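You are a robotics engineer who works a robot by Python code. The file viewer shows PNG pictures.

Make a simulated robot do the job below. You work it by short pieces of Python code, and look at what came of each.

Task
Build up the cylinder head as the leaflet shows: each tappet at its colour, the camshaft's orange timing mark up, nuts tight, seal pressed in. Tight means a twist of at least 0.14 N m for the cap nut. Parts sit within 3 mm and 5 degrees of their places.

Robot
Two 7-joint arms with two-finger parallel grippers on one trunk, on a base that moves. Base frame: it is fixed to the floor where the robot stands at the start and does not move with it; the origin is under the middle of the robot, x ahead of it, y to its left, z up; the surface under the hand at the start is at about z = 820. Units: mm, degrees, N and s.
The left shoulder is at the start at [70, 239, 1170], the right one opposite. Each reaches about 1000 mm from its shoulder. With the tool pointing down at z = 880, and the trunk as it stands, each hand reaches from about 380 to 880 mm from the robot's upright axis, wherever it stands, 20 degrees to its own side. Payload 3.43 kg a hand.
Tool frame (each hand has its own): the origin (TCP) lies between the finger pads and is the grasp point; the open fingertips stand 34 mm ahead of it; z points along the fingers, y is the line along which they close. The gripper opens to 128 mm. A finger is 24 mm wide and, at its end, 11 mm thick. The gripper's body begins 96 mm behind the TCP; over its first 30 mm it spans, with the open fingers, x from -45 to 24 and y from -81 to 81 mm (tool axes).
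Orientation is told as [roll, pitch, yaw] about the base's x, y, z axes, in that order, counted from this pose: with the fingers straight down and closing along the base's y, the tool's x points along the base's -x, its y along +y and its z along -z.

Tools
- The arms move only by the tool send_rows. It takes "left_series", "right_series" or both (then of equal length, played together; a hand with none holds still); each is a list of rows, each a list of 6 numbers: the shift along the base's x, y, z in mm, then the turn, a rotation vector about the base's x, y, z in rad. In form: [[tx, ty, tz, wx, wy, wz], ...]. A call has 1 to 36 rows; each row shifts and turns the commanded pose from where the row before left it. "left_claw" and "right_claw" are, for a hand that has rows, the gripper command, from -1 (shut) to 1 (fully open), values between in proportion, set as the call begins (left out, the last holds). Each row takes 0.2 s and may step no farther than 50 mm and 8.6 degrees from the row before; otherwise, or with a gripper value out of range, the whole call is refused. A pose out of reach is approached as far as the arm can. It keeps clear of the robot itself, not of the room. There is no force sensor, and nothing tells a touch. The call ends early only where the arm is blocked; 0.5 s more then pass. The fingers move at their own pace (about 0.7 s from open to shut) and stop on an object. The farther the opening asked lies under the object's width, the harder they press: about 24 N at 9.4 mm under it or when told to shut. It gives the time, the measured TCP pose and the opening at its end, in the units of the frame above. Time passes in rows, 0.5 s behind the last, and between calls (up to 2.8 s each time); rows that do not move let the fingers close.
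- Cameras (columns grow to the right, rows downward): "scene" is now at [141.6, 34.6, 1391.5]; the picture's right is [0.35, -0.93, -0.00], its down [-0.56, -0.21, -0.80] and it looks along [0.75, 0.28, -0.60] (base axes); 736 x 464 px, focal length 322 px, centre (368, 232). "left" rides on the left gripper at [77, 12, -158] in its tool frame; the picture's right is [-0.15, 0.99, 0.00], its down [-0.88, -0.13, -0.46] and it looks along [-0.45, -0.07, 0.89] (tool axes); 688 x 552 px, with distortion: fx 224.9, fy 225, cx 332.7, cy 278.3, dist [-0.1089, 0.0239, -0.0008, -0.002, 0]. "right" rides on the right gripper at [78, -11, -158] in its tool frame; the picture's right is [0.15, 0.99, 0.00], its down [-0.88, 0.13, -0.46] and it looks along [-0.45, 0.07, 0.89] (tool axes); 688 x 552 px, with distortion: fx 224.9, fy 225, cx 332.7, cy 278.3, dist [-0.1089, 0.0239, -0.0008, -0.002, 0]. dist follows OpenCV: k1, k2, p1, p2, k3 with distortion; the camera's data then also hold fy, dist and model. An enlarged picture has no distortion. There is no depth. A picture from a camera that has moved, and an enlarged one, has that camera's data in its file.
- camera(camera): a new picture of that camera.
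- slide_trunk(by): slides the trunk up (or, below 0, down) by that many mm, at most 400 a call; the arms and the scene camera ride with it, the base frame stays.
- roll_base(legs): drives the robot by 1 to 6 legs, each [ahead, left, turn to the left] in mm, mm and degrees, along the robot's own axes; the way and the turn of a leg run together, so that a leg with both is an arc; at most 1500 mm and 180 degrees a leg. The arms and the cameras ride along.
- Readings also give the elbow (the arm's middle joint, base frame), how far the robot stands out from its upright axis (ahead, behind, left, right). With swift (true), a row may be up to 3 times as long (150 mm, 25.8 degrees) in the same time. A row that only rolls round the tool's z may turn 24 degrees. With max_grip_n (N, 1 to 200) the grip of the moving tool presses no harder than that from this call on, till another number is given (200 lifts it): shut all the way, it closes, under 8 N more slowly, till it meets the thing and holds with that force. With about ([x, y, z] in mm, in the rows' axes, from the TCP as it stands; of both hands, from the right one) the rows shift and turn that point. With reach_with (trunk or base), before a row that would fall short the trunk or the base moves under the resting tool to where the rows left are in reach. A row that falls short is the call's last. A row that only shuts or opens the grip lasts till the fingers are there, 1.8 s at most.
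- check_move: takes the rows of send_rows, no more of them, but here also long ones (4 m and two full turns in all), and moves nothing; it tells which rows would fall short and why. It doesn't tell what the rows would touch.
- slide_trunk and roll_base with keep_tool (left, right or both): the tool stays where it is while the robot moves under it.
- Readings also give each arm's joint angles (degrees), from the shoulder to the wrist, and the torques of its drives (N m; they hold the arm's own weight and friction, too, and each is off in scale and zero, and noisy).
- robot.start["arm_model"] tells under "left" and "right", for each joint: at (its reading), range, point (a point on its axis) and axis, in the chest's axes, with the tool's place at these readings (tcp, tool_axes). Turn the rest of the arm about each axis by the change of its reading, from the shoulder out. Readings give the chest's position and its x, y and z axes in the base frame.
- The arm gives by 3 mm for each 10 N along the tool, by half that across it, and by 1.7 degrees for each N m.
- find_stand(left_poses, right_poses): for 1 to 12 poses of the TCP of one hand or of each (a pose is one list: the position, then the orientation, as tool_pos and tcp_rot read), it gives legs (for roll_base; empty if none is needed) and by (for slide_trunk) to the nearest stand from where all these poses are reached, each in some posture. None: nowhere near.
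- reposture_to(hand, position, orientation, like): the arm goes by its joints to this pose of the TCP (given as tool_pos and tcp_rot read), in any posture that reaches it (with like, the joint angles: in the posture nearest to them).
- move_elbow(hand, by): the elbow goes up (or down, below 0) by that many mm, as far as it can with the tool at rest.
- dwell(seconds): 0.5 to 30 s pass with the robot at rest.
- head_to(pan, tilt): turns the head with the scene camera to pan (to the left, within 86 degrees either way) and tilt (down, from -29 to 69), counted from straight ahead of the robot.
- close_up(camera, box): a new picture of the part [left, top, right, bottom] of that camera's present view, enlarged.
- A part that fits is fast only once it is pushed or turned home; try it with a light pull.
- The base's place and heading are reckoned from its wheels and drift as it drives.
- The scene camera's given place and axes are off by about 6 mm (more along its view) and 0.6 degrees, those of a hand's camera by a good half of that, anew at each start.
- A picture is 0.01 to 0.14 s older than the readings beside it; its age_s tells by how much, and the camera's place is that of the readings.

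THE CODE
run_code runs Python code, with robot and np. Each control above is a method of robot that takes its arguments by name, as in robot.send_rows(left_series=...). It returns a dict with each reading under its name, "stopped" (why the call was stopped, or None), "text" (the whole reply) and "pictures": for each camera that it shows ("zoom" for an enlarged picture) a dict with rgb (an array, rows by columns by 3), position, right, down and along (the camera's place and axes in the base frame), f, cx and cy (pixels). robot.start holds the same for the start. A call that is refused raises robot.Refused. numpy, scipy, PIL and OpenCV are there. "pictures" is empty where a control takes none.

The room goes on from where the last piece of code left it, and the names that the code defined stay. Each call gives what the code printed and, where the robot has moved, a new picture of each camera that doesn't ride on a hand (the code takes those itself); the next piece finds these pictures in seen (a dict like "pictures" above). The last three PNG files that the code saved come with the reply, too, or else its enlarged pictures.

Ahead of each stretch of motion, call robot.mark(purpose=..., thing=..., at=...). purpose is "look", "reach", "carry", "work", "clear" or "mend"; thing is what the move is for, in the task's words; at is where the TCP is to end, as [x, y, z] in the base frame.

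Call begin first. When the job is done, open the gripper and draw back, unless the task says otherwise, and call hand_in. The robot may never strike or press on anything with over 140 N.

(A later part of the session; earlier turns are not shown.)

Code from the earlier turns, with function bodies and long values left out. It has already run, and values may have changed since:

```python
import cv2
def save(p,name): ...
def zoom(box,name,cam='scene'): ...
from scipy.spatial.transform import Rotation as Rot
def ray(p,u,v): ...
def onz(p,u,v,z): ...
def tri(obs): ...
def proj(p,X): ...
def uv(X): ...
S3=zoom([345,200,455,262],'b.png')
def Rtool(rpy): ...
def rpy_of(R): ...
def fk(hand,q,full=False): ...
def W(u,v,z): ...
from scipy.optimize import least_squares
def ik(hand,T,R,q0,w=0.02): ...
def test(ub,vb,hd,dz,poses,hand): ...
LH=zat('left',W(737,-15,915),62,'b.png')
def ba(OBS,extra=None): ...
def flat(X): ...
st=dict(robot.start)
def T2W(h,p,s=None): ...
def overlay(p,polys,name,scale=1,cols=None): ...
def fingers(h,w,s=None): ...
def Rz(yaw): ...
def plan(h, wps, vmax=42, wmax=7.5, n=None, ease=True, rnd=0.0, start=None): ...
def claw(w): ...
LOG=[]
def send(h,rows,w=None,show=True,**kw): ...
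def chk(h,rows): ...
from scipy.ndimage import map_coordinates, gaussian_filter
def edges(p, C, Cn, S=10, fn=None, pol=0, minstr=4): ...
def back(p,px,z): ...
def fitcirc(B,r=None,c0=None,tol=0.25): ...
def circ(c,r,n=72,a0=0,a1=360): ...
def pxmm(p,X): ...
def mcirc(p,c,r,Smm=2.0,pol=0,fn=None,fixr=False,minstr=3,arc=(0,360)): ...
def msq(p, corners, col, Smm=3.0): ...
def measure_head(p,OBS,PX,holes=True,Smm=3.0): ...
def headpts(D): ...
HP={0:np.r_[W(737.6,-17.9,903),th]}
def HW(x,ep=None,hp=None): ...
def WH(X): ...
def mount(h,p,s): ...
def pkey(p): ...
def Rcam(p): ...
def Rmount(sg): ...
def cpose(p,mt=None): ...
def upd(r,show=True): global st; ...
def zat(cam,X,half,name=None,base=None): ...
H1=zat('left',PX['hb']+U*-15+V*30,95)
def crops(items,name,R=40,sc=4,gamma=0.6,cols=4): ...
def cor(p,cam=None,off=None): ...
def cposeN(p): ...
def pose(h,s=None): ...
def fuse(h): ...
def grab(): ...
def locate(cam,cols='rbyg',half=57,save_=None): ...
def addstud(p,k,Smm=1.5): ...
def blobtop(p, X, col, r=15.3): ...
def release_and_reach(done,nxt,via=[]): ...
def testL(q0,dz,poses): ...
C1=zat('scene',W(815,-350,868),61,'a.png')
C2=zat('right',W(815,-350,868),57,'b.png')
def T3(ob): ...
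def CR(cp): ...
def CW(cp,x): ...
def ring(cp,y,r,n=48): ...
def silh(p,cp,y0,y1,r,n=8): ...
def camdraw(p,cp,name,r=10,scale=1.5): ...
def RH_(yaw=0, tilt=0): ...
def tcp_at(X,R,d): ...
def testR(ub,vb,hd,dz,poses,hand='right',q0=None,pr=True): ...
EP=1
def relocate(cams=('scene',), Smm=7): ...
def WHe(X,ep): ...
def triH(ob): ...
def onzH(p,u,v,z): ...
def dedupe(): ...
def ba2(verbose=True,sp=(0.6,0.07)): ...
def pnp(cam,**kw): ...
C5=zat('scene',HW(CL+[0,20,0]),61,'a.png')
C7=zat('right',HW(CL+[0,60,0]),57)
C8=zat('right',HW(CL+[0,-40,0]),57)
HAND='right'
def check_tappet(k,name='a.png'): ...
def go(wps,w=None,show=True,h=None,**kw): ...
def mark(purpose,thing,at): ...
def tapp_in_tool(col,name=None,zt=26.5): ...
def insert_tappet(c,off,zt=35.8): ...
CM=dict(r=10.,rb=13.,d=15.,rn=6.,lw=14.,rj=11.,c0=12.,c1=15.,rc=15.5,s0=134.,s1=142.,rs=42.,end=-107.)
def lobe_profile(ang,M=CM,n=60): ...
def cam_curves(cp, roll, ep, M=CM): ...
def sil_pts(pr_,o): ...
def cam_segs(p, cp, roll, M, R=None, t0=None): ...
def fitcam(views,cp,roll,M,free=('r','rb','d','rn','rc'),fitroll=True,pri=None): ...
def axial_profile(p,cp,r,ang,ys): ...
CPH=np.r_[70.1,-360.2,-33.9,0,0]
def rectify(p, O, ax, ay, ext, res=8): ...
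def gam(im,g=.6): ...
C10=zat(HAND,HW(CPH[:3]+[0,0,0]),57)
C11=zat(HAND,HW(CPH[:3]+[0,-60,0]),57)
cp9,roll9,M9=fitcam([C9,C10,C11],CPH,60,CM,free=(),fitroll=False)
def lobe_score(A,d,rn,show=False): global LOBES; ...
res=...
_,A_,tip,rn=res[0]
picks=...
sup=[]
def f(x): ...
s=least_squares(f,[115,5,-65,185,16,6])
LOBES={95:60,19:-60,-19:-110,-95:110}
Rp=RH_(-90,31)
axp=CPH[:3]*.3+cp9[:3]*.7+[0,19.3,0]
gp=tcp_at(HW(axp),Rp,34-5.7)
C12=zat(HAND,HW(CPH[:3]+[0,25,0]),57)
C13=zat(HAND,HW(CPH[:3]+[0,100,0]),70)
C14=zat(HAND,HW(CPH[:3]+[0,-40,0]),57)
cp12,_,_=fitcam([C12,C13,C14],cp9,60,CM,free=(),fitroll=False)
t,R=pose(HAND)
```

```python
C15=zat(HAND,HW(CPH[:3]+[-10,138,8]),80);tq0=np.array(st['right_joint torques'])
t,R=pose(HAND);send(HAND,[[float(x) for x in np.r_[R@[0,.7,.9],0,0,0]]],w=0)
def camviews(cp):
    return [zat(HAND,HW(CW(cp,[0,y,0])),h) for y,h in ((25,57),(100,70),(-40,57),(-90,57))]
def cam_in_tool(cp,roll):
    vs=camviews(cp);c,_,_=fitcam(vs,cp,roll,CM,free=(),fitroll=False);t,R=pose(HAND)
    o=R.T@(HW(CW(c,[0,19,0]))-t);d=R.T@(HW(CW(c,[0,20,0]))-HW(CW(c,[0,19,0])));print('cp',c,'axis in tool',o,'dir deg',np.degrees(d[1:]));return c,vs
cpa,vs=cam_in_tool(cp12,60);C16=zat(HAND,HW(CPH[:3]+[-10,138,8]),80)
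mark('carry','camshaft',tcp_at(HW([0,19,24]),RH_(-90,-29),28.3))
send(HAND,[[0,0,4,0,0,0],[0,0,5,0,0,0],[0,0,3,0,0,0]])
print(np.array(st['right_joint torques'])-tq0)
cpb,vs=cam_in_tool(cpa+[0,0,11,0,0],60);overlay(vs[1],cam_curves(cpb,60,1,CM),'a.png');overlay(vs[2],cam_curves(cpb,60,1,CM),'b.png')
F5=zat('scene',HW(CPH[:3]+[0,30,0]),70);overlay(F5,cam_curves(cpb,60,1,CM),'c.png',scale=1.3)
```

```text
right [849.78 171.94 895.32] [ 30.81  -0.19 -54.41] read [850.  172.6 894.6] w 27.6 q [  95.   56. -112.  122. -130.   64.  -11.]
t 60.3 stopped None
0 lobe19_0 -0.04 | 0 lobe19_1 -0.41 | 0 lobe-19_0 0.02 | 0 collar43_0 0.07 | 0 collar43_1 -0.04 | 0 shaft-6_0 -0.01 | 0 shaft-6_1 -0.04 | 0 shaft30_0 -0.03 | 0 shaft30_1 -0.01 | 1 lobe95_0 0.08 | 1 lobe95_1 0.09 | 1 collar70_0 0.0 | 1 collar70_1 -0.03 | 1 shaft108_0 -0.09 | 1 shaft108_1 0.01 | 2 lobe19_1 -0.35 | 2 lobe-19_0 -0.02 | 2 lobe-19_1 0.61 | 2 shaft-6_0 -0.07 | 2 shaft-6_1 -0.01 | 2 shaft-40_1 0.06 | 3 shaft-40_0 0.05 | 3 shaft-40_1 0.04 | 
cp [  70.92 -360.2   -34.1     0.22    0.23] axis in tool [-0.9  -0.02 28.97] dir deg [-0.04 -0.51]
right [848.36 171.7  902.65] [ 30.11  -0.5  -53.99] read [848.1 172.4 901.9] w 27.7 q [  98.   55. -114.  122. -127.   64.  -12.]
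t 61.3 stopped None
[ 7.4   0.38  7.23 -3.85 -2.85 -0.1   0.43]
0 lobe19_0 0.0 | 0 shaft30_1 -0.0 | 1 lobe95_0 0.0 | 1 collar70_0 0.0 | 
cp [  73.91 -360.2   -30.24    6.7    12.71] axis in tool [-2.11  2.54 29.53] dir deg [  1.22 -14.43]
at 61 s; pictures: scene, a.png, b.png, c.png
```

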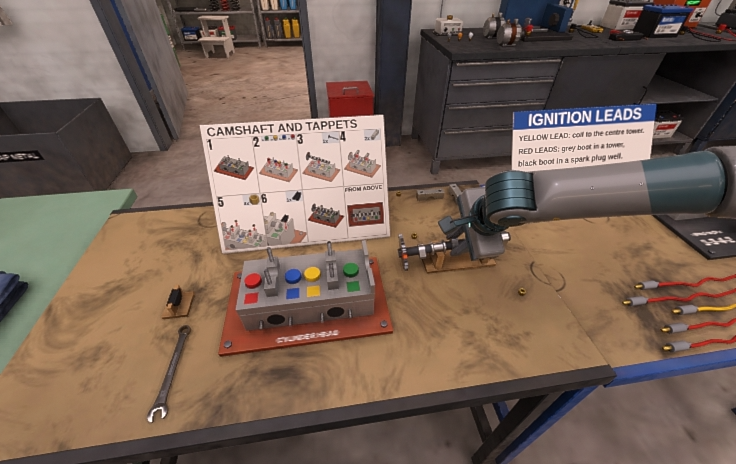

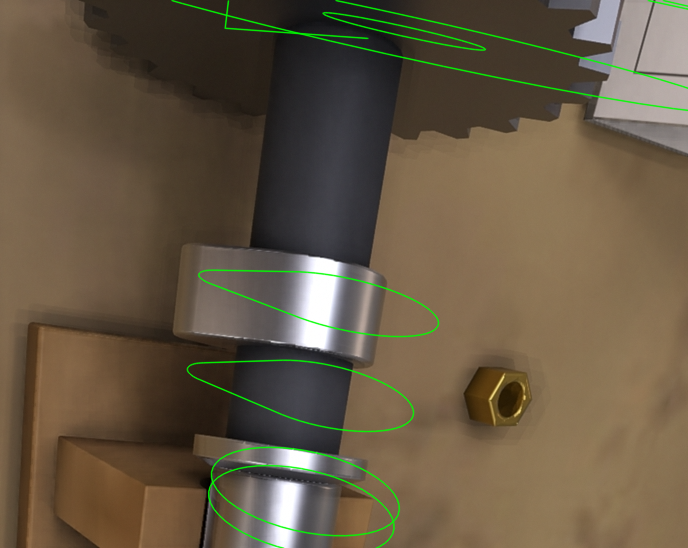

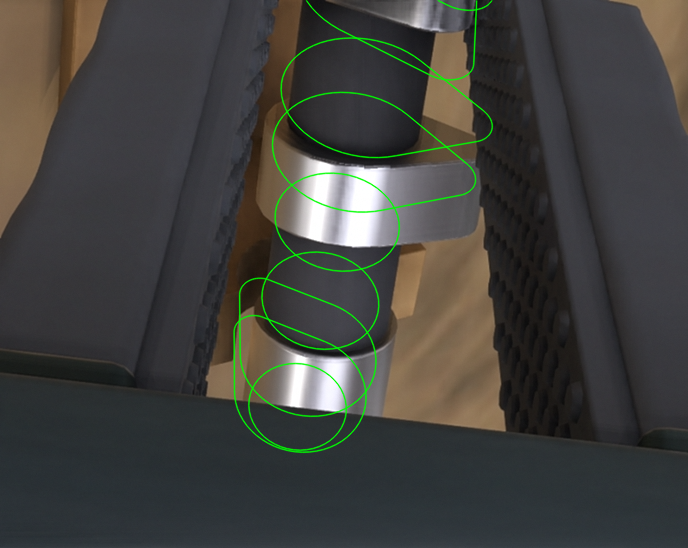

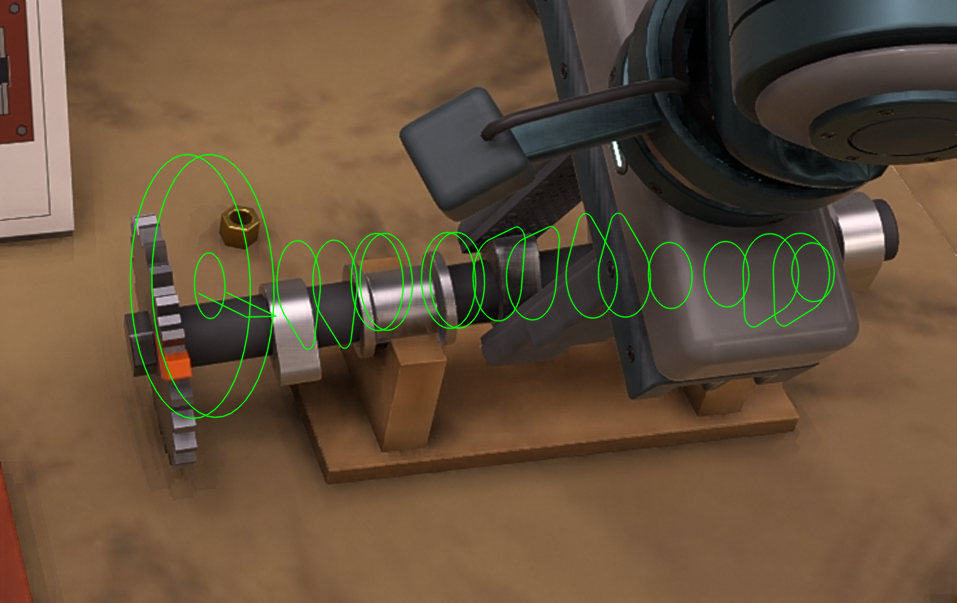

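```python
def wrench(h,q,dtau):
    T,Rt,P_,A_=fk(h,np.array(q),True);T=T+Rt[:,2]*28;Jv=np.cross(A_,T-P_)/1000
    print('lever for a vertical load (m):',Jv[:,2],' implied N:',np.array(dtau)/np.where(abs(Jv[:,2])>.05,Jv[:,2],np.nan))
wrench('right',st['right_joint angles'],np.array(st['right_joint torques'])-tq0)
for L in LOG[-5:]: print(L['right_joint angles'],L['right_joint torques'])
best=None
for pit in (-5,-7,-9):
    c0=np.r_[70.5,-360.2,-33.9+60*np.tan(np.radians(-pit)),0,pit]
    c,_,_=fitcam(vs+[F5],c0,60,CM,free=(),fitroll=False);print(c)
cpb=c;overlay(vs[0],cam_curves(cpb,60,1,CM),'a.png');overlay(F5,cam_curves(cpb,60,1,CM),'c.png',scale=1.3)
```

```text
lever for a vertical load (m): [ 0.56 -0.01  0.43 -0.01 -0.12 -0.03 -0.  ]  implied N: [13.23   nan 16.86   nan 24.09   nan   nan]
[94.9, -1.9, -98.6, 83.3, -84.3, 81.8, -5.0] [23.55, 1.95, 13.31, -3.21, -0.5, 0.21, 0.17]
[95.9, 59.9, -112.3, 131.7, -139.0, 67.7, -4.3] [14.47, -0.49, 11.8, -1.25, -1.34, 0.12, 0.19]
[94.8, 55.7, -112.3, 121.9, -129.6, 64.0, -10.7] [16.41, -0.83, 12.17, -0.84, -1.19, 0.06, 0.17]
[94.8, 55.6, -112.3, 121.7, -129.5, 64.0, -10.8] [17.5, -1.55, 13.83, -1.61, -1.1, -0.03, 0.27]
[97.6, 55.3, -113.6, 122.0, -126.8, 64.1, -11.8] [23.81, -0.45, 19.4, -4.69, -4.04, -0.04, 0.6]
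0 lobe19_0 -0.01 | 0 lobe19_1 0.62 | 0 lobe-19_0 -0.02 | 0 collar43_0 0.07 | 0 collar43_1 0.15 | 0 shaft-6_0 -0.04 | 0 shaft-6_1 0.1 | 0 shaft30_0 -0.03 | 0 shaft30_1 0.11 | 1 lobe95_0 0.12 | 1 lobe95_1 0.13 | 1 collar70_0 0.12 | 1 collar70_1 0.12 | 1 shaft108_0 0.02 | 1 shaft108_1 0.06 | 2 lobe-19_0 -0.01 | 2 lobe-19_1 -0.27 | 2 shaft-6_0 0.01 | 2 shaft-6_1 0.06 | 2 shaft-40_0 0.06 | 2 shaft-40_1 0.04 | 3 shaft-40_0 0.09 | 3 shaft-40_1 0.02 | 4 lobe95_0 -0.46 | 4 lobe95_1 -0.15 | 4 lobe19_1 0.41 | 4 lobe-95_1 0.02 | 4 collar43_0 -0.09 | 4 collar43_1 -0.13 | 4 collar70_0 -0.03 | 4 collar70_1 -0.31 | 4 shaft108_0 -0.07 | 4 shaft108_1 -0.15 | 4 shaft-6_1 -0.23 | 4 shaft30_0 0.07 | 4 shaft30_1 -0.13 | 
[  68.46 -360.2   -24.88   -3.13   -7.34]
0 lobe19_0 -0.01 | 0 lobe19_1 0.62 | 0 lobe-19_0 -0.02 | 0 collar43_0 0.08 | 0 collar43_1 0.16 | 0 shaft-6_0 -0.02 | 0 shaft-6_1 0.1 | 0 shaft30_0 -0.03 | 0 shaft30_1 0.11 | 1 lobe95_0 0.13 | 1 lobe95_1 0.13 | 1 collar70_0 0.13 | 1 collar70_1 0.08 | 1 shaft108_0 0.01 | 1 shaft108_1 0.08 | 2 lobe-19_0 -0.01 | 2 lobe-19_1 -0.29 | 2 shaft-6_0 -0.01 | 2 shaft-6_1 0.07 | 2 shaft-40_0 0.09 | 2 shaft-40_1 0.05 | 3 shaft-40_0 0.08 | 3 shaft-40_1 0.04 | 4 lobe95_0 -0.44 | 4 lobe95_1 -0.19 | 4 lobe19_1 0.41 | 4 lobe-95_1 -0.0 | 4 collar43_0 -0.11 | 4 collar43_1 -0.11 | 4 collar70_0 -0.01 | 4 collar70_1 -0.26 | 4 shaft108_0 -0.02 | 4 shaft108_1 -0.08 | 4 shaft-6_1 -0.23 | 4 shaft30_0 0.06 | 4 shaft30_1 -0.11 | 
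[  68.5  -360.2   -24.93   -3.14   -7.34]
0 lobe19_0 0.59 | 0 lobe19_1 -0.07 | 0 collar43_0 -0.43 | 0 collar43_1 0.68 | 0 shaft30_0 0.07 | 0 shaft30_1 0.14 | 1 lobe95_1 -0.01 | 1 collar70_1 -0.03 | 2 shaft-40_1 0.04 | 3 shaft-40_1 -0.01 | 4 lobe19_1 -0.28 | 4 lobe-95_1 0.02 | 4 collar43_0 -0.76 | 4 collar43_1 0.65 | 4 shaft30_0 0.06 | 4 shaft30_1 0.0 | 
[  70.3  -360.2   -24.12   -0.8    -9.8 ]
at 61 s; pictures: a.png, c.png
```

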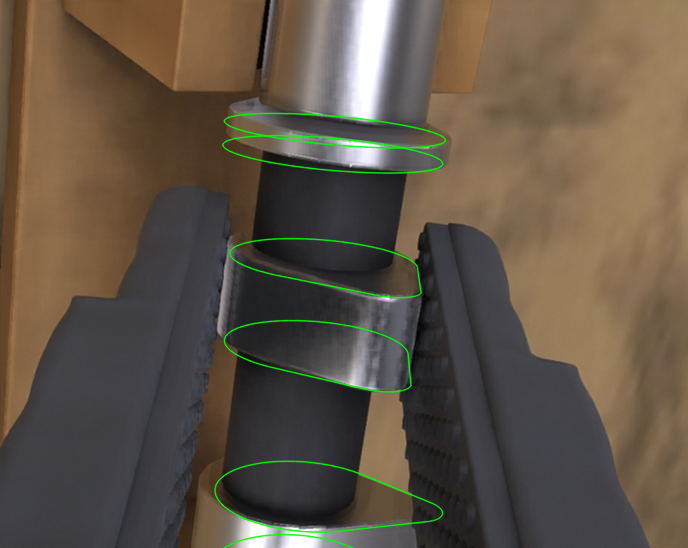

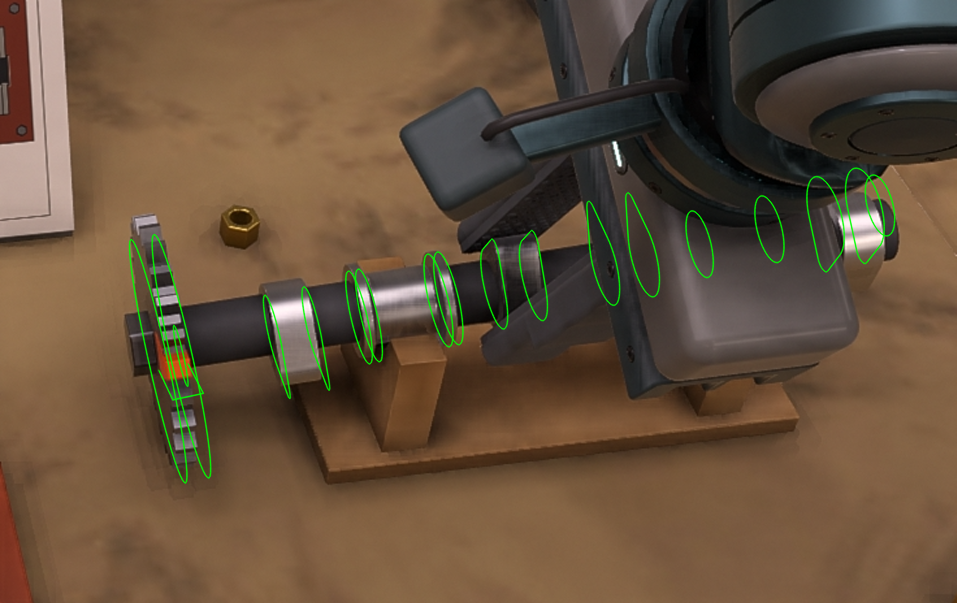

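```python
mark('mend','camshaft',pose(HAND)[0]-[0,0,8])
send(HAND,[[0,0,-5,0,0,0],[0,0,-4,0,0,0],[0,0,-3,0,0,0]]);print(st['right_joint torques'])
cpc,vs=cam_in_tool(cpa,60);overlay(vs[0],cam_curves(cpc,60,1,CM),'a.png')
F5=zat('scene',HW(CPH[:3]+[0,30,0]),70);overlay(F5,cam_curves(cpc,60,1,CM),'c.png',scale=1.3)
# pedestal faces, from the stored close views
for p in (H1,):
    pass
for nm,p,pts_ in (('ped1',LH,[(336,124),(376,83),(495,281),(538,243)]),):
    for u,v in pts_: print(nm,onzH(p,u,v,24))
```

```text
right [850.78 171.29 894.82] [ 30.82   0.04 -54.49] read [850.6 171.5 894.4] w 27.6 q [  96.   56. -113.  122. -129.   63.  -11.]
t 62.6 stopped None
[18.03, -2.54, 15.22, -1.42, -1.64, -0.28, -0.14]
0 lobe19_0 -0.08 | 0 lobe19_1 -0.01 | 0 lobe-19_0 -0.03 | 0 collar43_0 -0.15 | 0 collar43_1 -0.02 | 0 shaft-6_0 0.0 | 0 shaft-6_1 -0.02 | 0 shaft30_0 -0.01 | 0 shaft30_1 -0.02 | 1 lobe95_0 0.07 | 1 lobe95_1 0.03 | 1 collar70_0 0.07 | 1 collar70_1 -0.03 | 1 shaft108_0 -0.04 | 1 shaft108_1 -0.01 | 2 lobe19_1 -0.0 | 2 lobe-19_0 -0.02 | 2 lobe-19_1 0.34 | 2 shaft-6_0 -0.01 | 2 shaft-6_1 -0.02 | 2 shaft-40_1 0.01 | 3 shaft-40_0 0.13 | 3 shaft-40_1 -0.05 | 
cp [  71.37 -360.2   -34.58    0.2     0.17] axis in tool [ 0.14 -0.01 28.98] dir deg [-0.24 -0.29]
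ped1 [-40.   47.7  24. ]
ped1 [-39.81  66.74  24.  ]
ped1 [37.09 47.39 24.  ]
ped1 [37.56 67.61 24.  ]
at 63 s; pictures: scene, a.png, c.png
```

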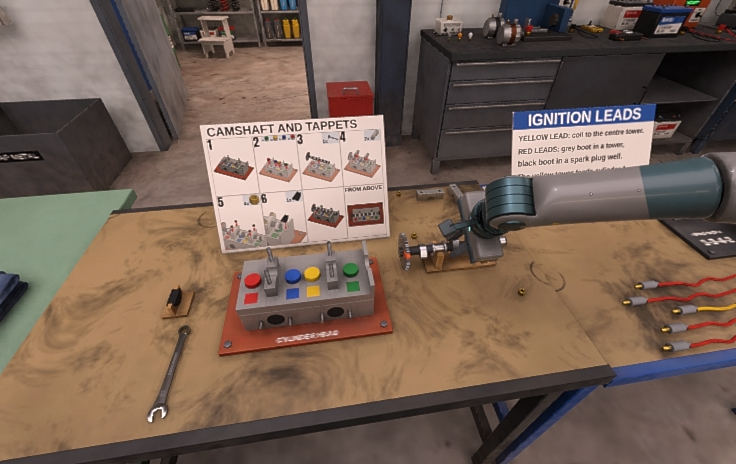

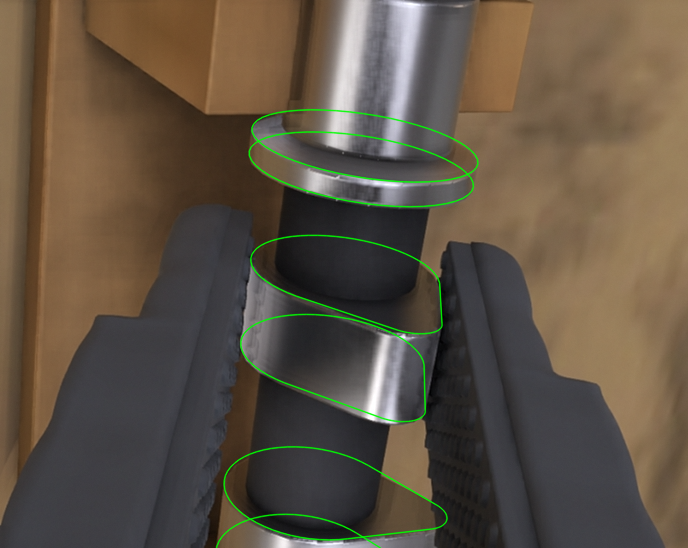

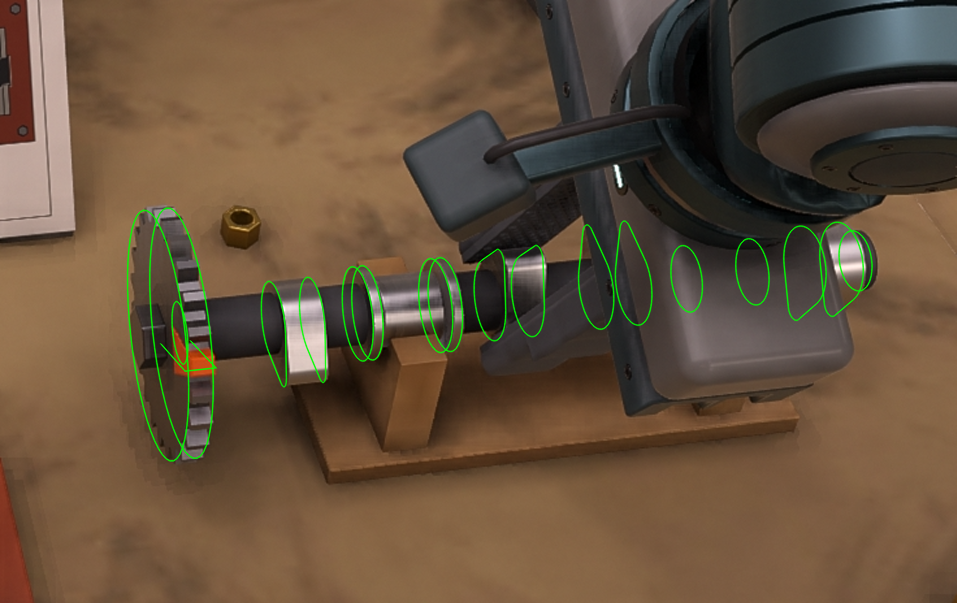

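```python
t,R=pose(HAND);ax=t+R@[0,0,28.98];Vh=Rot.from_euler('z',HP[EP][3],degrees=True).apply([0,1,0])
wps=[]
for a in np.linspace(0,36,7)[1:]:
    Q=Rot.from_rotvec(Vh*np.radians(a)).as_matrix();wps.append((ax+Q@(t-ax),Q@R))
mark('work','camshaft',wps[-1][0])
go(wps,wmax=6.5)
cpd,vs=cam_in_tool(cpc,24)
mark('mend','camshaft',tcp_at(HW(CPH[:3]+[0,33.7,0]),RH_(-90),26.5))
t,R=pose(HAND);ax=HW(CW(cpd,[0,33.7,0]));Rg=RH_(-90+cpd[3]*.5,0);gp=tcp_at(ax,Rg,26.5)
rows=[[0]*6]+plan(HAND,[(gp,Rg)],n=2)
send(HAND,rows,w=42)
cpe,vs=cam_in_tool(cpd,24);overlay(vs[0],cam_curves(cpe,24,1,CM)+fingers(HAND,st['right_width']),'a.png',scale=1.5)
C17=zat(HAND,HW(CPH[:3]+[-10,138,25]),80);overlay(C17,cam_curves(cpe,24,1,CM),'b.png')
F5=zat('scene',HW(CPH[:3]+[0,30,0]),70);overlay(F5,cam_curves(cpe,24,1,CM),'c.png',scale=1.3)
```

```text
right [864.78 182.31 898.87] [ -5.11  -0.11 -54.41] read [863.5 182.6 898.6] w 27.6 q [  98.   42. -111.   90.  -81.   78.  -44.]
t 64.6 stopped None
0 lobe19_0 -0.06 | 0 lobe19_1 -0.05 | 0 lobe-19_0 -0.05 | 0 collar43_0 -0.08 | 0 collar43_1 0.06 | 0 shaft-6_0 0.02 | 0 shaft-6_1 -0.05 | 0 shaft30_0 -0.01 | 0 shaft30_1 -0.03 | 1 lobe95_0 0.03 | 1 collar70_0 0.09 | 1 collar70_1 0.04 | 1 shaft108_0 -0.04 | 1 shaft108_1 -0.02 | 2 lobe19_1 -0.07 | 2 lobe-19_0 -0.05 | 2 lobe-19_1 0.19 | 2 shaft-6_0 -0.01 | 2 shaft-6_1 -0.05 | 2 shaft-40_0 0.07 | 3 shaft-40_0 0.04 | 3 shaft-40_1 0.01 | 
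cp [  71.67 -360.2   -34.42    0.04    0.1 ] axis in tool [-0.63 -0.02 28.92] dir deg [-0.13 -0.2 ]
left [ 194.07  702.06 1131.16] [-0.04 -0.   -8.87] read [ 194.2  701.2 1130.6] w 51.8 q [ -22.   96.   48.  117.  107. -110.  -12.]
right [856.3  192.85 895.52] [ -0.04  -0.19 -54.41] read [855.9 193.3 895.5] w 41.5 q [  98.   43. -111.   96.  -86.   74.  -39.]
t 66.0 stopped None
0 lobe-19_0 -0.06 | 0 lobe-19_1 0.38 | 0 collar43_0 -0.28 | 0 collar43_1 -0.14 | 0 shaft-6_0 -0.03 | 0 shaft-6_1 -0.32 | 0 shaft30_0 -0.04 | 0 shaft30_1 -0.0 | 1 lobe95_0 0.02 | 1 collar70_0 0.08 | 1 collar70_1 0.08 | 1 shaft108_0 -0.01 | 1 shaft108_1 -0.0 | 2 lobe-19_0 -0.04 | 2 lobe-19_1 0.34 | 2 shaft-6_0 0.01 | 2 shaft-6_1 -0.32 | 2 shaft-40_0 0.03 | 2 shaft-40_1 -0.02 | 3 shaft-40_0 0.05 | 3 shaft-40_1 -0.03 | 
cp [  70.58 -360.2   -34.64    0.     -0.08] axis in tool [-14.1   -2.89  25.78] dir deg [-0.08 -0.1 ]
at 66 s; pictures: scene, a.png, b.png, c.png
```

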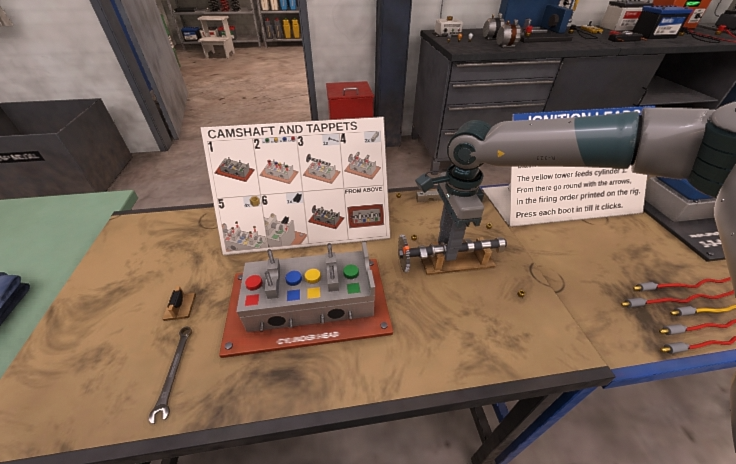

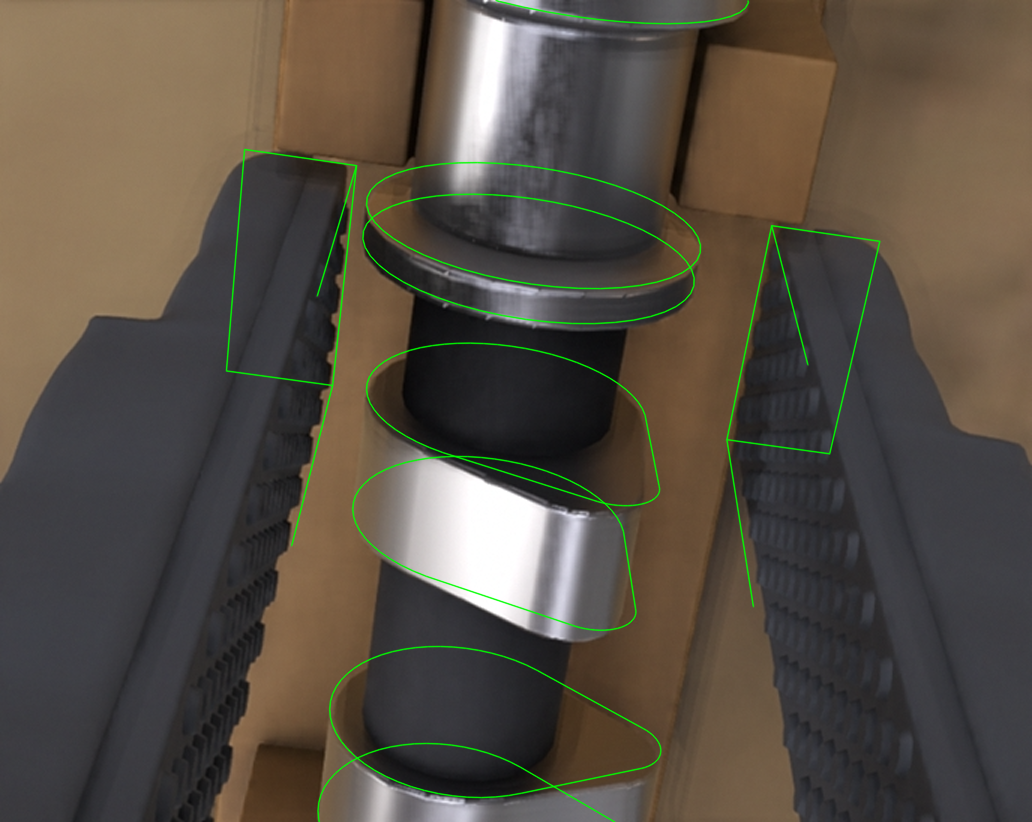

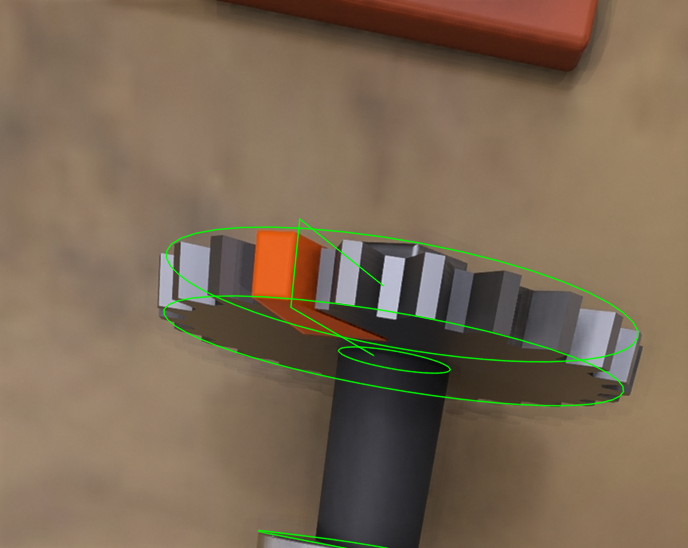

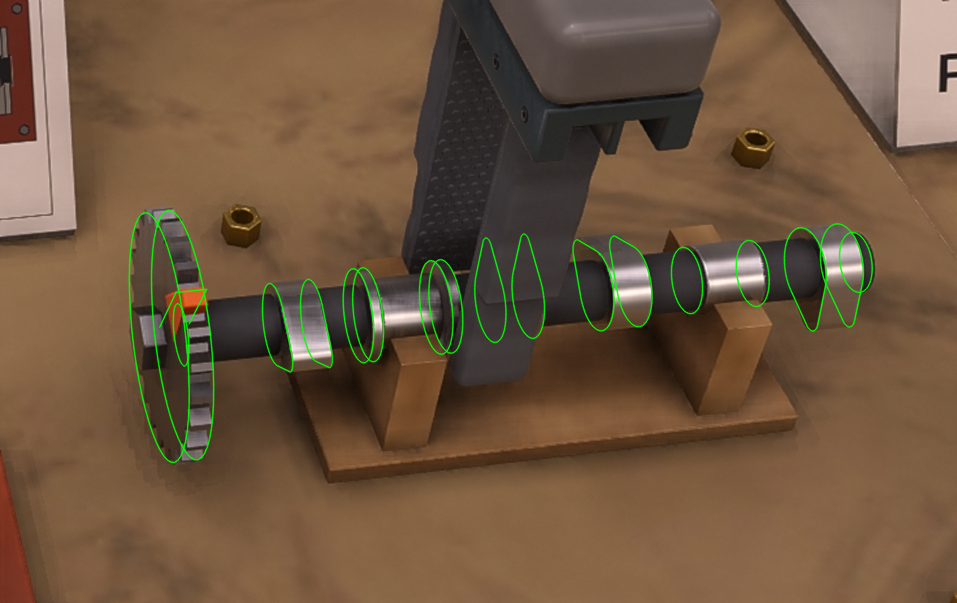

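```python
def axial(vs,cp,roll):
    # axial offset from the upper rims of the collars
    out=[]
    for p in vs:
        e=p.get('ep',0);o=(WHe(cor(p)['position'],e)-cp[:3])@CR(cp);a0=np.arctan2(o[2],o[0])
        for y,sg,r_ in ((57-15.4,-1,16),(57+15.4,1,16),(57+12,-1,16)):
            if y==69: continue
            t_=a0+np.radians(np.linspace(-25,25,15));X=np.c_[r_*np.cos(t_),y+0*t_,r_*np.sin(t_)]
            if y>60 and o[1]>75: X=X  # rim against the dark shaft
            C=HW(CW(cp,X),e);Cn=HW(CW(cp,X+[0,sg,0]),e);px,idx=edges(p,C,Cn,S=1.6*pxmm(p,C[0]),pol=-1,minstr=4)
            if len(px)>8:
                a=proj(cor(p),C)[idx];b=proj(cor(p),Cn)[idx];d=np.sum((px-a)*(b-a),1)/np.sum((b-a)**2,1);out.append((y,round(float(np.median(d)*sg),2)))
    return out
def mark_roll(cp,roll,cam=None,name=None):
    cam=cam or HAND;a=np.radians(roll);p=zat(cam,HW(CW(cp,[-42*np.sin(a),138,42*np.cos(a)])),61)
    im=np.asarray(p['rgb']).astype(float);org=(im[...,0]>1.7*im[...,1])&(im[...,1]>1.5*im[...,2])&(im[...,0]>120)
    n,lab,stt,cen=cv2.connectedComponentsWithStats(org.astype(np.uint8));k=1+np.argmin([np.hypot(*(cen[i]-[im.shape[1]/2,im.shape[0]/2]))+(1e4 if stt[i,4]<80 else 0) for i in range(1,n)])
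    m=lab==k;G=gaussian_filter(im[...,0]+im[...,1],1);face=m&(G>np.percentile(G[m],80)*.9);v,u=np.nonzero(face);u,v=u.mean(),v.mean()
    if name: crops([(p,u,v)],name,R=60,sc=3,gamma=1,cols=1)
    return p,u,v,roll_from(p,u,v,cp)
def roll_from(p,u,v,cp,r=42.5):
    e=p.get('ep',0);o,d=ray(cor(p),u,v);o2=(WHe(o,e)-cp[:3])@CR(cp);d2=(WHe(o+d,e)-cp[:3])@CR(cp)-o2
    A_=d2[0]**2+d2[2]**2;B_=o2[0]*d2[0]+o2[2]*d2[2];C_=o2[0]**2+o2[2]**2-r*r;X=o2+d2*(-B_-np.sqrt(B_*B_-A_*C_))/A_
    return round(float(np.degrees(np.arctan2(-X[0],X[2]))),1),round(float(X[1]),1)
print(axial(vs,cpe,28));print(mark_roll(cpe,28,name='a.png')[1:]);print(roll_from(C15,*[0,0],cp12) if False else '')
```

```text
[(41.6, -0.55), (72.4, -0.34)]
(np.float64(341.4042220484754), np.float64(289.79671618451914), (28.3, 137.8))
at 66 s; pictures: a.png
```

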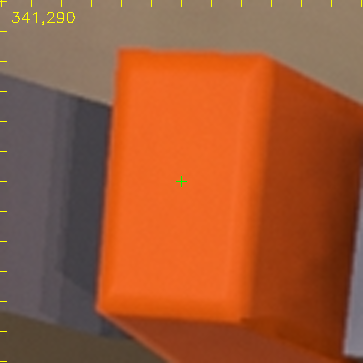

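```python
cpe[1]-=0.45;ROLL=28.3
Rg=RH_(-90,5);gp=tcp_at(HW(CW(cpe,[0,33.9,0])),Rg,26.7)
send(HAND,plan(HAND,[(gp,Rg)],n=2))
def cam_in_tool(cp,roll,show=False):
    import io,contextlib
    vs=camviews(cp)
    with contextlib.redirect_stdout(io.StringIO()):
        c,_,_=fitcam(vs,cp,roll,CM,free=(),fitroll=False);a=axial(vs,c,roll)
        if a: c[:3]+=CR(c)@[0,np.median([x[1] for x in a]),0]
        c,_,_=fitcam(vs,c,roll,CM,free=(),fitroll=False);a=axial(vs,c,roll)
    t,R=pose(HAND);o=R.T@(HW(CW(c,[0,43.3,0]))-t);d=R.T@(HW(CW(c,[0,44.3,0]))-HW(CW(c,[0,43.3,0])));print('cp',c,'collar in tool',o,'dir deg',np.degrees(d[1:]),a);return c,vs,o
cpf,vs,o=cam_in_tool(cpe,ROLL);overlay(vs[0],cam_curves(cpf,ROLL,1,CM)+fingers(HAND,st['right_width']),'a.png',scale=1.5)
```

```text
right [850.14 190.54 896.46] [  5.12  -0.17 -54.44] read [850.1 190.5 896. ] w 41.5 q [  98.   46. -112.  102.  -92.   71.  -34.]
t 66.9 stopped None
cp [  70.44 -359.39  -34.83   -0.08   -0.08] collar in tool [ 9.3   0.91 27.06] dir deg [-0.03 -0.09] [(41.6, -0.06), (72.4, 0.08)]
at 67 s; pictures: scene, a.png
```

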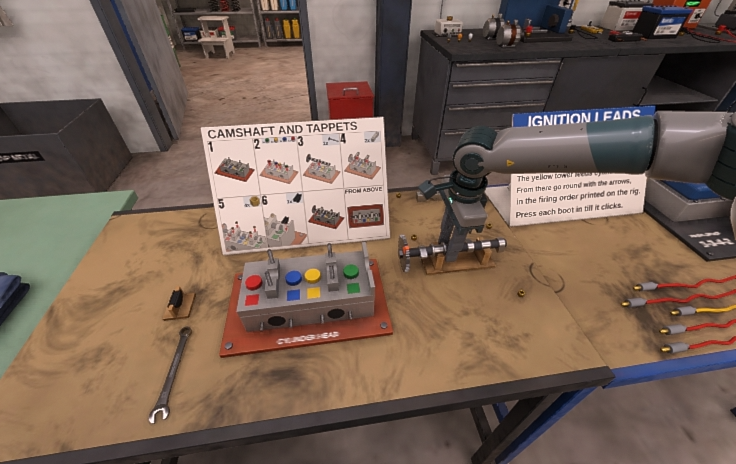

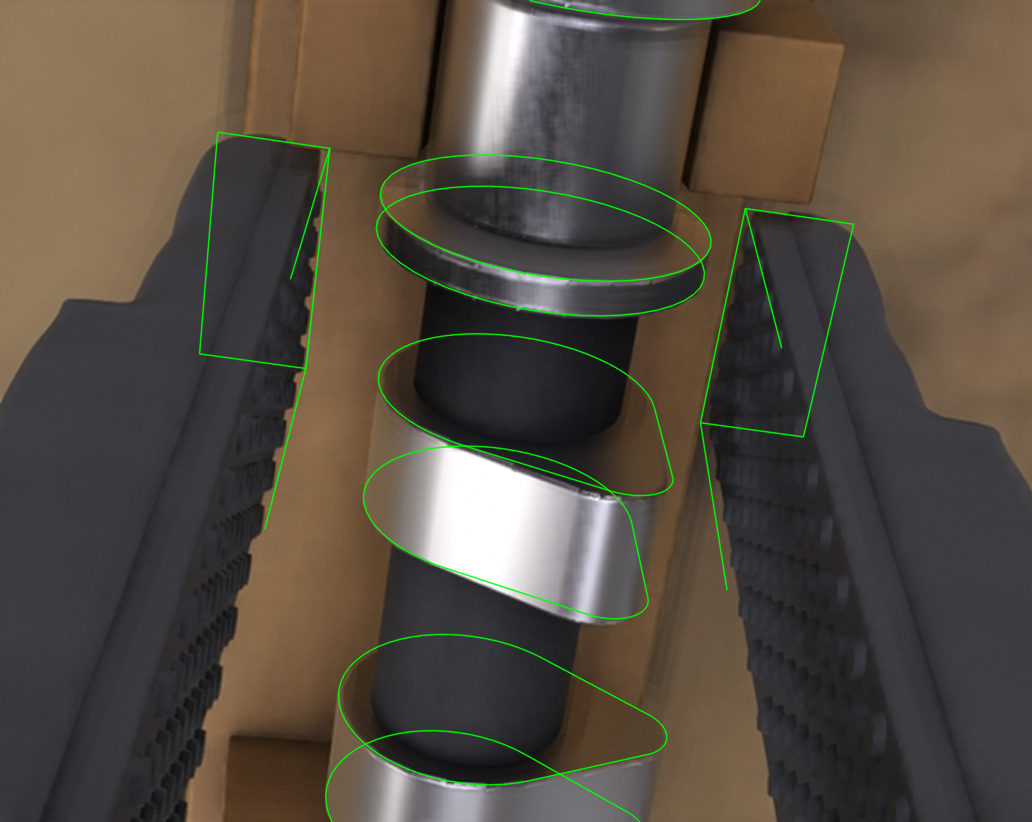

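```python
t,R=pose(HAND);send(HAND,[[float(x) for x in np.r_[R@[0,.7,.3],0,0,0]]],w=0)
cpg,vs,o=cam_in_tool(cpf,ROLL);tq0=np.array(st['right_joint torques']);t0_,R0_=pose(HAND)
mark('carry','camshaft',tcp_at(HW([0,34,24]),RH_(-90,-23),26.7))
send(HAND,[[0,0,4,0,0,0],[0,0,5,0,0,0],[0,0,3,0,0,0]]);t,R=pose(HAND);print(t-t0_);wrench('right',st['right_joint angles'],np.array(st['right_joint torques'])-tq0)
F5=zat('scene',HW(CPH[:3]+[0,30,0]),70);c0=cpg.copy();c0[:3]+=WH(t)-WH(t0_);overlay(F5,cam_curves(c0,ROLL,1,CM),'c.png',scale=1.3)
cph,vs,o=cam_in_tool(c0,ROLL);overlay(vs[0],cam_curves(cph,ROLL,1,CM),'a.png');overlay(vs[1],cam_curves(cph,ROLL,1,CM),'b.png')
```

```text
right [851.42 190.27 897.1 ] [  5.     0.03 -54.41] read [851.2 190.5 896.8] w 31.5 q [  99.   45. -113.  101.  -91.   70.  -34.]
t 67.8 stopped None
cp [  70.43 -360.19  -33.68   -0.01   -0.33] collar in tool [ 9.36  0.05 26.69] dir deg [-0.1   0.35] [(41.6, -0.06), (72.4, -0.04)]
left [ 193.35  702.   1130.51] [-0.03  0.09 -8.89] read [ 193.   702.2 1130.9] w 51.8 q [ -22.   96.   48.  117.  107. -110.  -12.]
right [852.45 190.99 908.82] [  4.96  -0.23 -54.4 ] read [851.5 191.  908.3] w 31.5 q [ 100.   46. -112.  102.  -90.   71.  -34.]
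t 69.2 stopped None
[ 1.03  0.73 11.72]
lever for a vertical load (m): [ 0.56 -0.01  0.37 -0.04 -0.02 -0.01 -0.  ]  implied N: [13.87   nan 18.98   nan   nan   nan   nan]
cp [  71.73 -359.26  -30.44   -0.08    8.56] collar in tool [ 9.96  0.02 28.43] dir deg [ 0.77 -8.72] [(41.6, -0.69), (72.4, 0.37)]
at 69 s; pictures: scene, c.png, a.png, b.png
```

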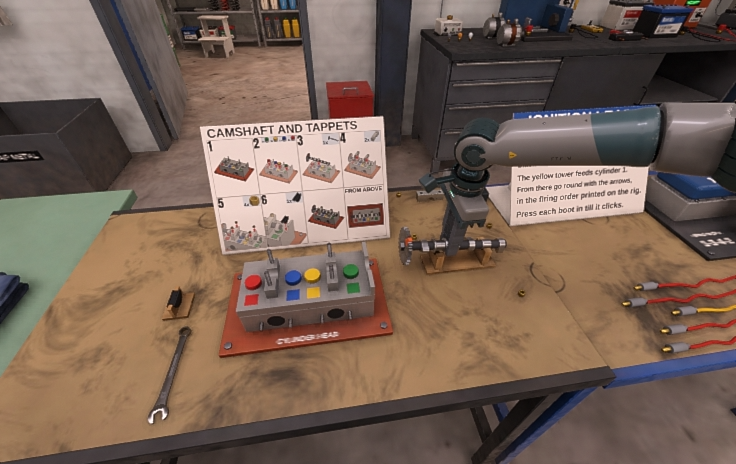

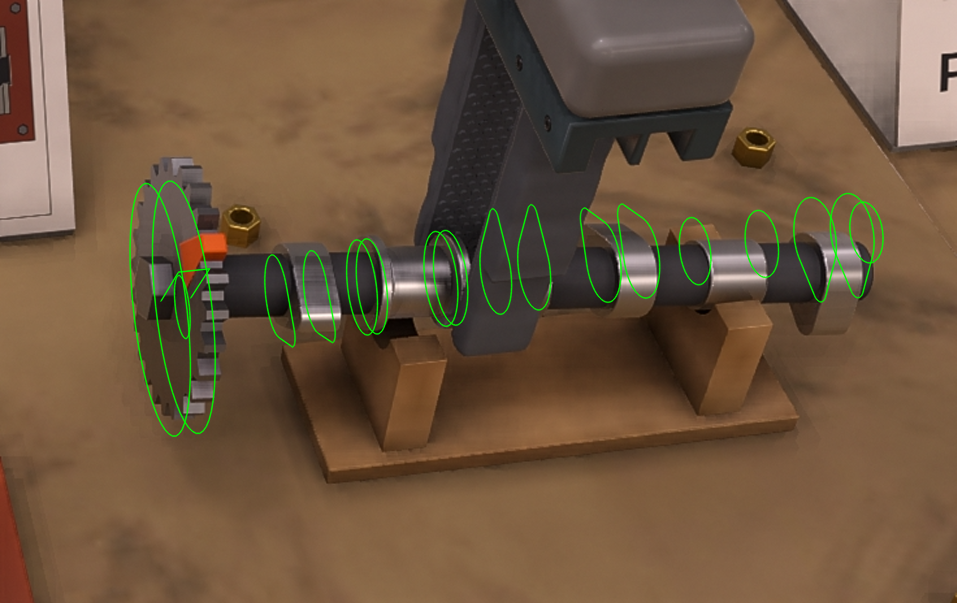

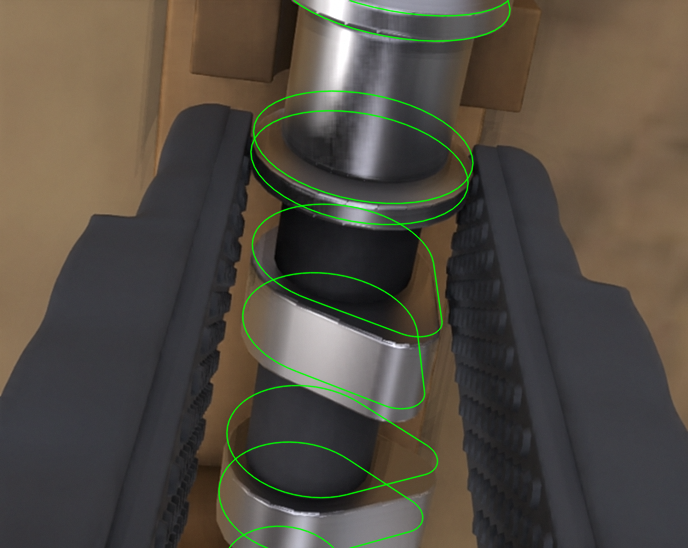

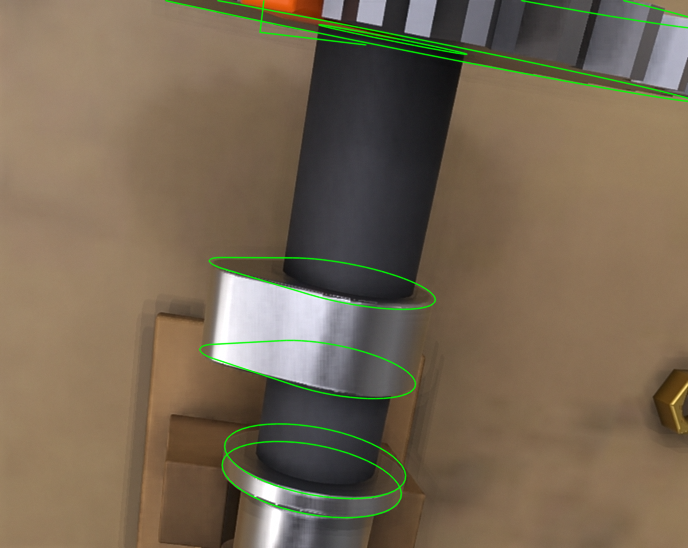

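```python
import io,contextlib
locate('scene')
F6=zat('scene',HW(CPH[:3]+[0,80,0]),61);F7=zat('scene',HW(CPH[:3]+[0,-50,0]),61)
for pit in (5.5,6.5,7.5):
    c0=np.r_[70.6,-360,-33.9+11.6-43*np.tan(np.radians(pit)),0,pit]
    with contextlib.redirect_stdout(io.StringIO()): c,_,_=fitcam(vs+[F6,F7],c0,ROLL,CM,free=(),fitroll=False)
    print(c,CW(c,[0,-57,0]),CW(c,[0,43.3,0]),axial(vs,c,ROLL))
cph=c;overlay(F7,cam_curves(cph,ROLL,1,CM),'a.png',scale=1.5);overlay(vs[0],cam_curves(cph,ROLL,1,CM),'b.png');save(vs[1],'c.png')
for L in LOG[-8:]: print(L['right_tool_pos'],L['right_tcp_rot'],L['right_joint torques'])
```

```text
pnp scene 40 pts [ 0.04 -0.09  0.39  0.01  0.03 -0.01] rms 0.14
[  71.51 -360.    -27.83   -0.33    5.98] [  71.18 -416.69  -33.77] [  71.76 -316.94  -23.31] [(41.6, -0.51), (72.4, -0.18)]
[  71.51 -360.    -27.84   -0.33    5.99] [  71.19 -416.69  -33.78] [  71.76 -316.94  -23.32] [(41.6, -0.51), (72.4, -0.18)]
[  71.51 -360.    -27.83   -0.33    5.99] [  71.19 -416.69  -33.78] [  71.76 -316.94  -23.31] [(41.6, -0.47), (72.4, -0.18)]
[850.0, 172.6, 894.6] [30.8, -0.2, -54.4] [17.5, -1.55, 13.83, -1.61, -1.1, -0.03, 0.27]
[848.1, 172.4, 901.9] [30.1, -0.5, -54.0] [23.81, -0.45, 19.4, -4.69, -4.04, -0.04, 0.6]
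[850.6, 171.5, 894.4] [30.8, 0.0, -54.5] [18.03, -2.54, 15.22, -1.42, -1.64, -0.28, -0.14]
[863.5, 182.6, 898.6] [-5.1, 0.0, -54.4] [23.35, -2.74, 14.92, -4.54, -1.38, -0.82, 0.28]
[855.9, 193.3, 895.5] [-0.1, -0.2, -54.4] [20.52, -0.02, 12.57, -2.54, -0.3, 0.12, 0.14]
[850.1, 190.5, 896.0] [5.1, -0.2, -54.4] [20.78, -0.07, 13.15, -1.53, -0.58, 0.14, 0.19]
[851.2, 190.5, 896.8] [5.0, 0.0, -54.4] [19.59, -1.87, 11.68, -2.95, -0.94, 0.37, 0.11]
[851.5, 191.0, 908.3] [4.9, -0.2, -54.4] [27.35, -0.47, 18.72, -2.74, -0.81, -0.02, 0.15]
at 69 s; pictures: a.png, b.png, c.png
```

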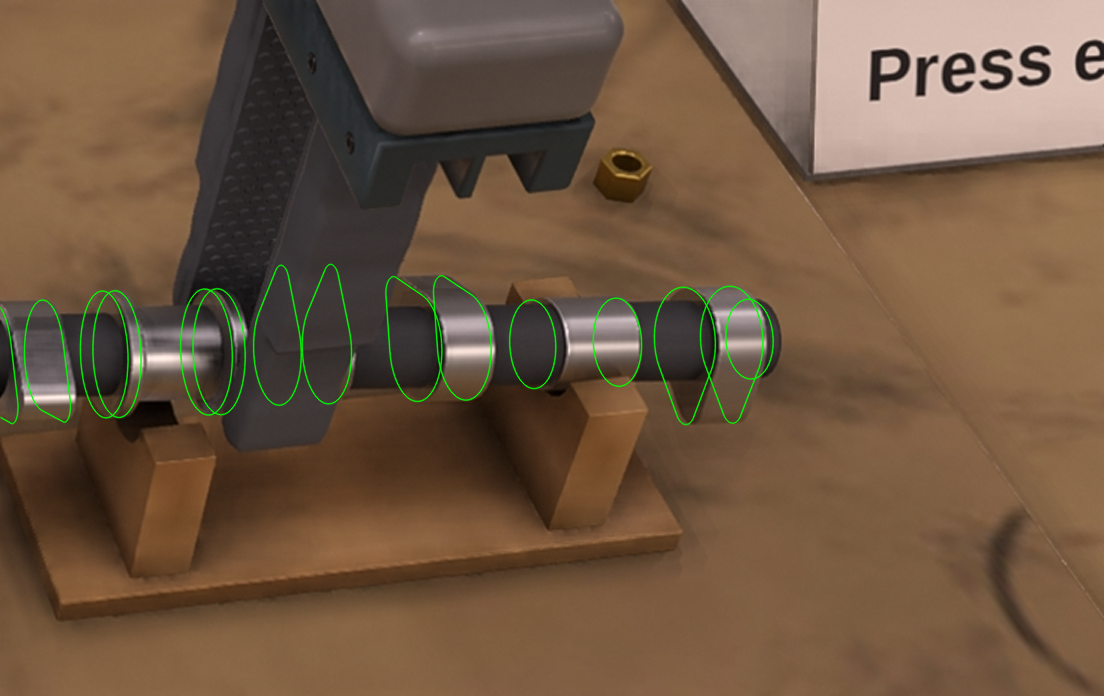

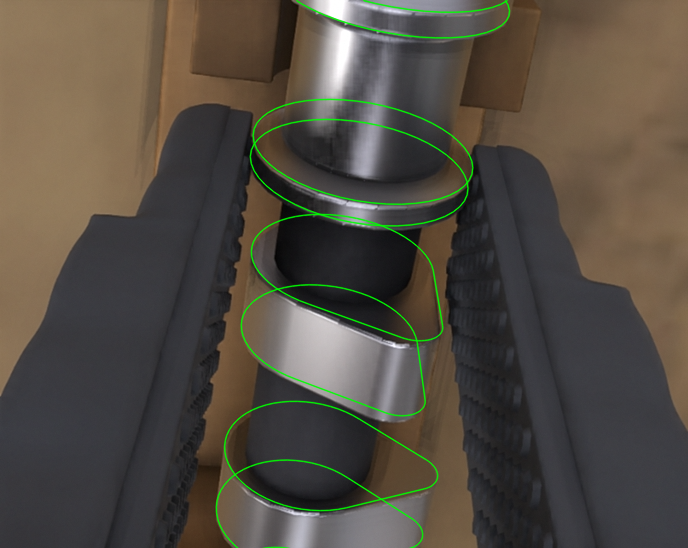

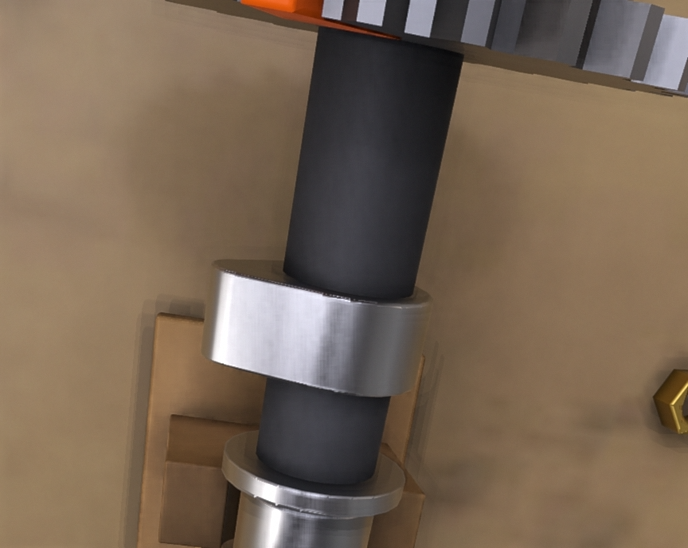

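```python
mark('mend','camshaft',tcp_at(HW(CPH[:3]),RH_(-90,8),26))
send(HAND,[[0,0,-5,0,0,0],[0,0,-4,0,0,0],[0,0,-2.5,0,0,0]],show=False)
cpi,vs,o=cam_in_tool(cpg,ROLL)
Rg=RH_(-90+cpi[3]*.5,8);gp=tcp_at(HW(CW(cpi,[0,3.0,0])),Rg,26)
send(HAND,[[0]*6]+plan(HAND,[(gp,Rg)],n=3),w=42)
def camviews(cp):
    return [zat(HAND,HW(CW(cp,[0,y,0])),h) for y,h in ((5,57),(55,57),(105,70),(-45,57))]
cpj,vs,o=cam_in_tool(cpi,ROLL);ROLL=mark_roll(cpj,ROLL)[3][0];print(ROLL)
overlay(vs[0],cam_curves(cpj,ROLL,1,CM)+fingers(HAND,st['right_width']),'a.png',scale=1.5);save(vs[0],'b.png')
```

```text
cp [  70.75 -360.41  -33.96    0.     -0.04] collar in tool [ 9.23  0.03 27.69] dir deg [-0.11 -0.  ] [(41.6, -0.14), (72.4, 0.08)]
left [ 193.91  702.13 1130.2 ] [ 0.04 -0.   -8.85] read [ 193.7  701.7 1130.7] w 51.8 q [ -22.   96.   48.  117.  107. -110.  -12.]
right [868.23 165.11 894.37] [  8.05  -0.03 -54.44] read [868.7 165.6 894.5] w 42.3 q [  99.   50. -113.  103.  -95.   68.  -35.]
t 72.2 stopped None
cp [  70.08 -359.61  -34.65   -0.11    0.09] collar in tool [40.22 -0.39 24.66] dir deg [ 0.03 -0.12] [(41.6, -0.01), (41.6, -0.01), (72.4, 0.02), (72.4, 0.04)]
27.9
at 72 s; pictures: scene, a.png, b.png
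```

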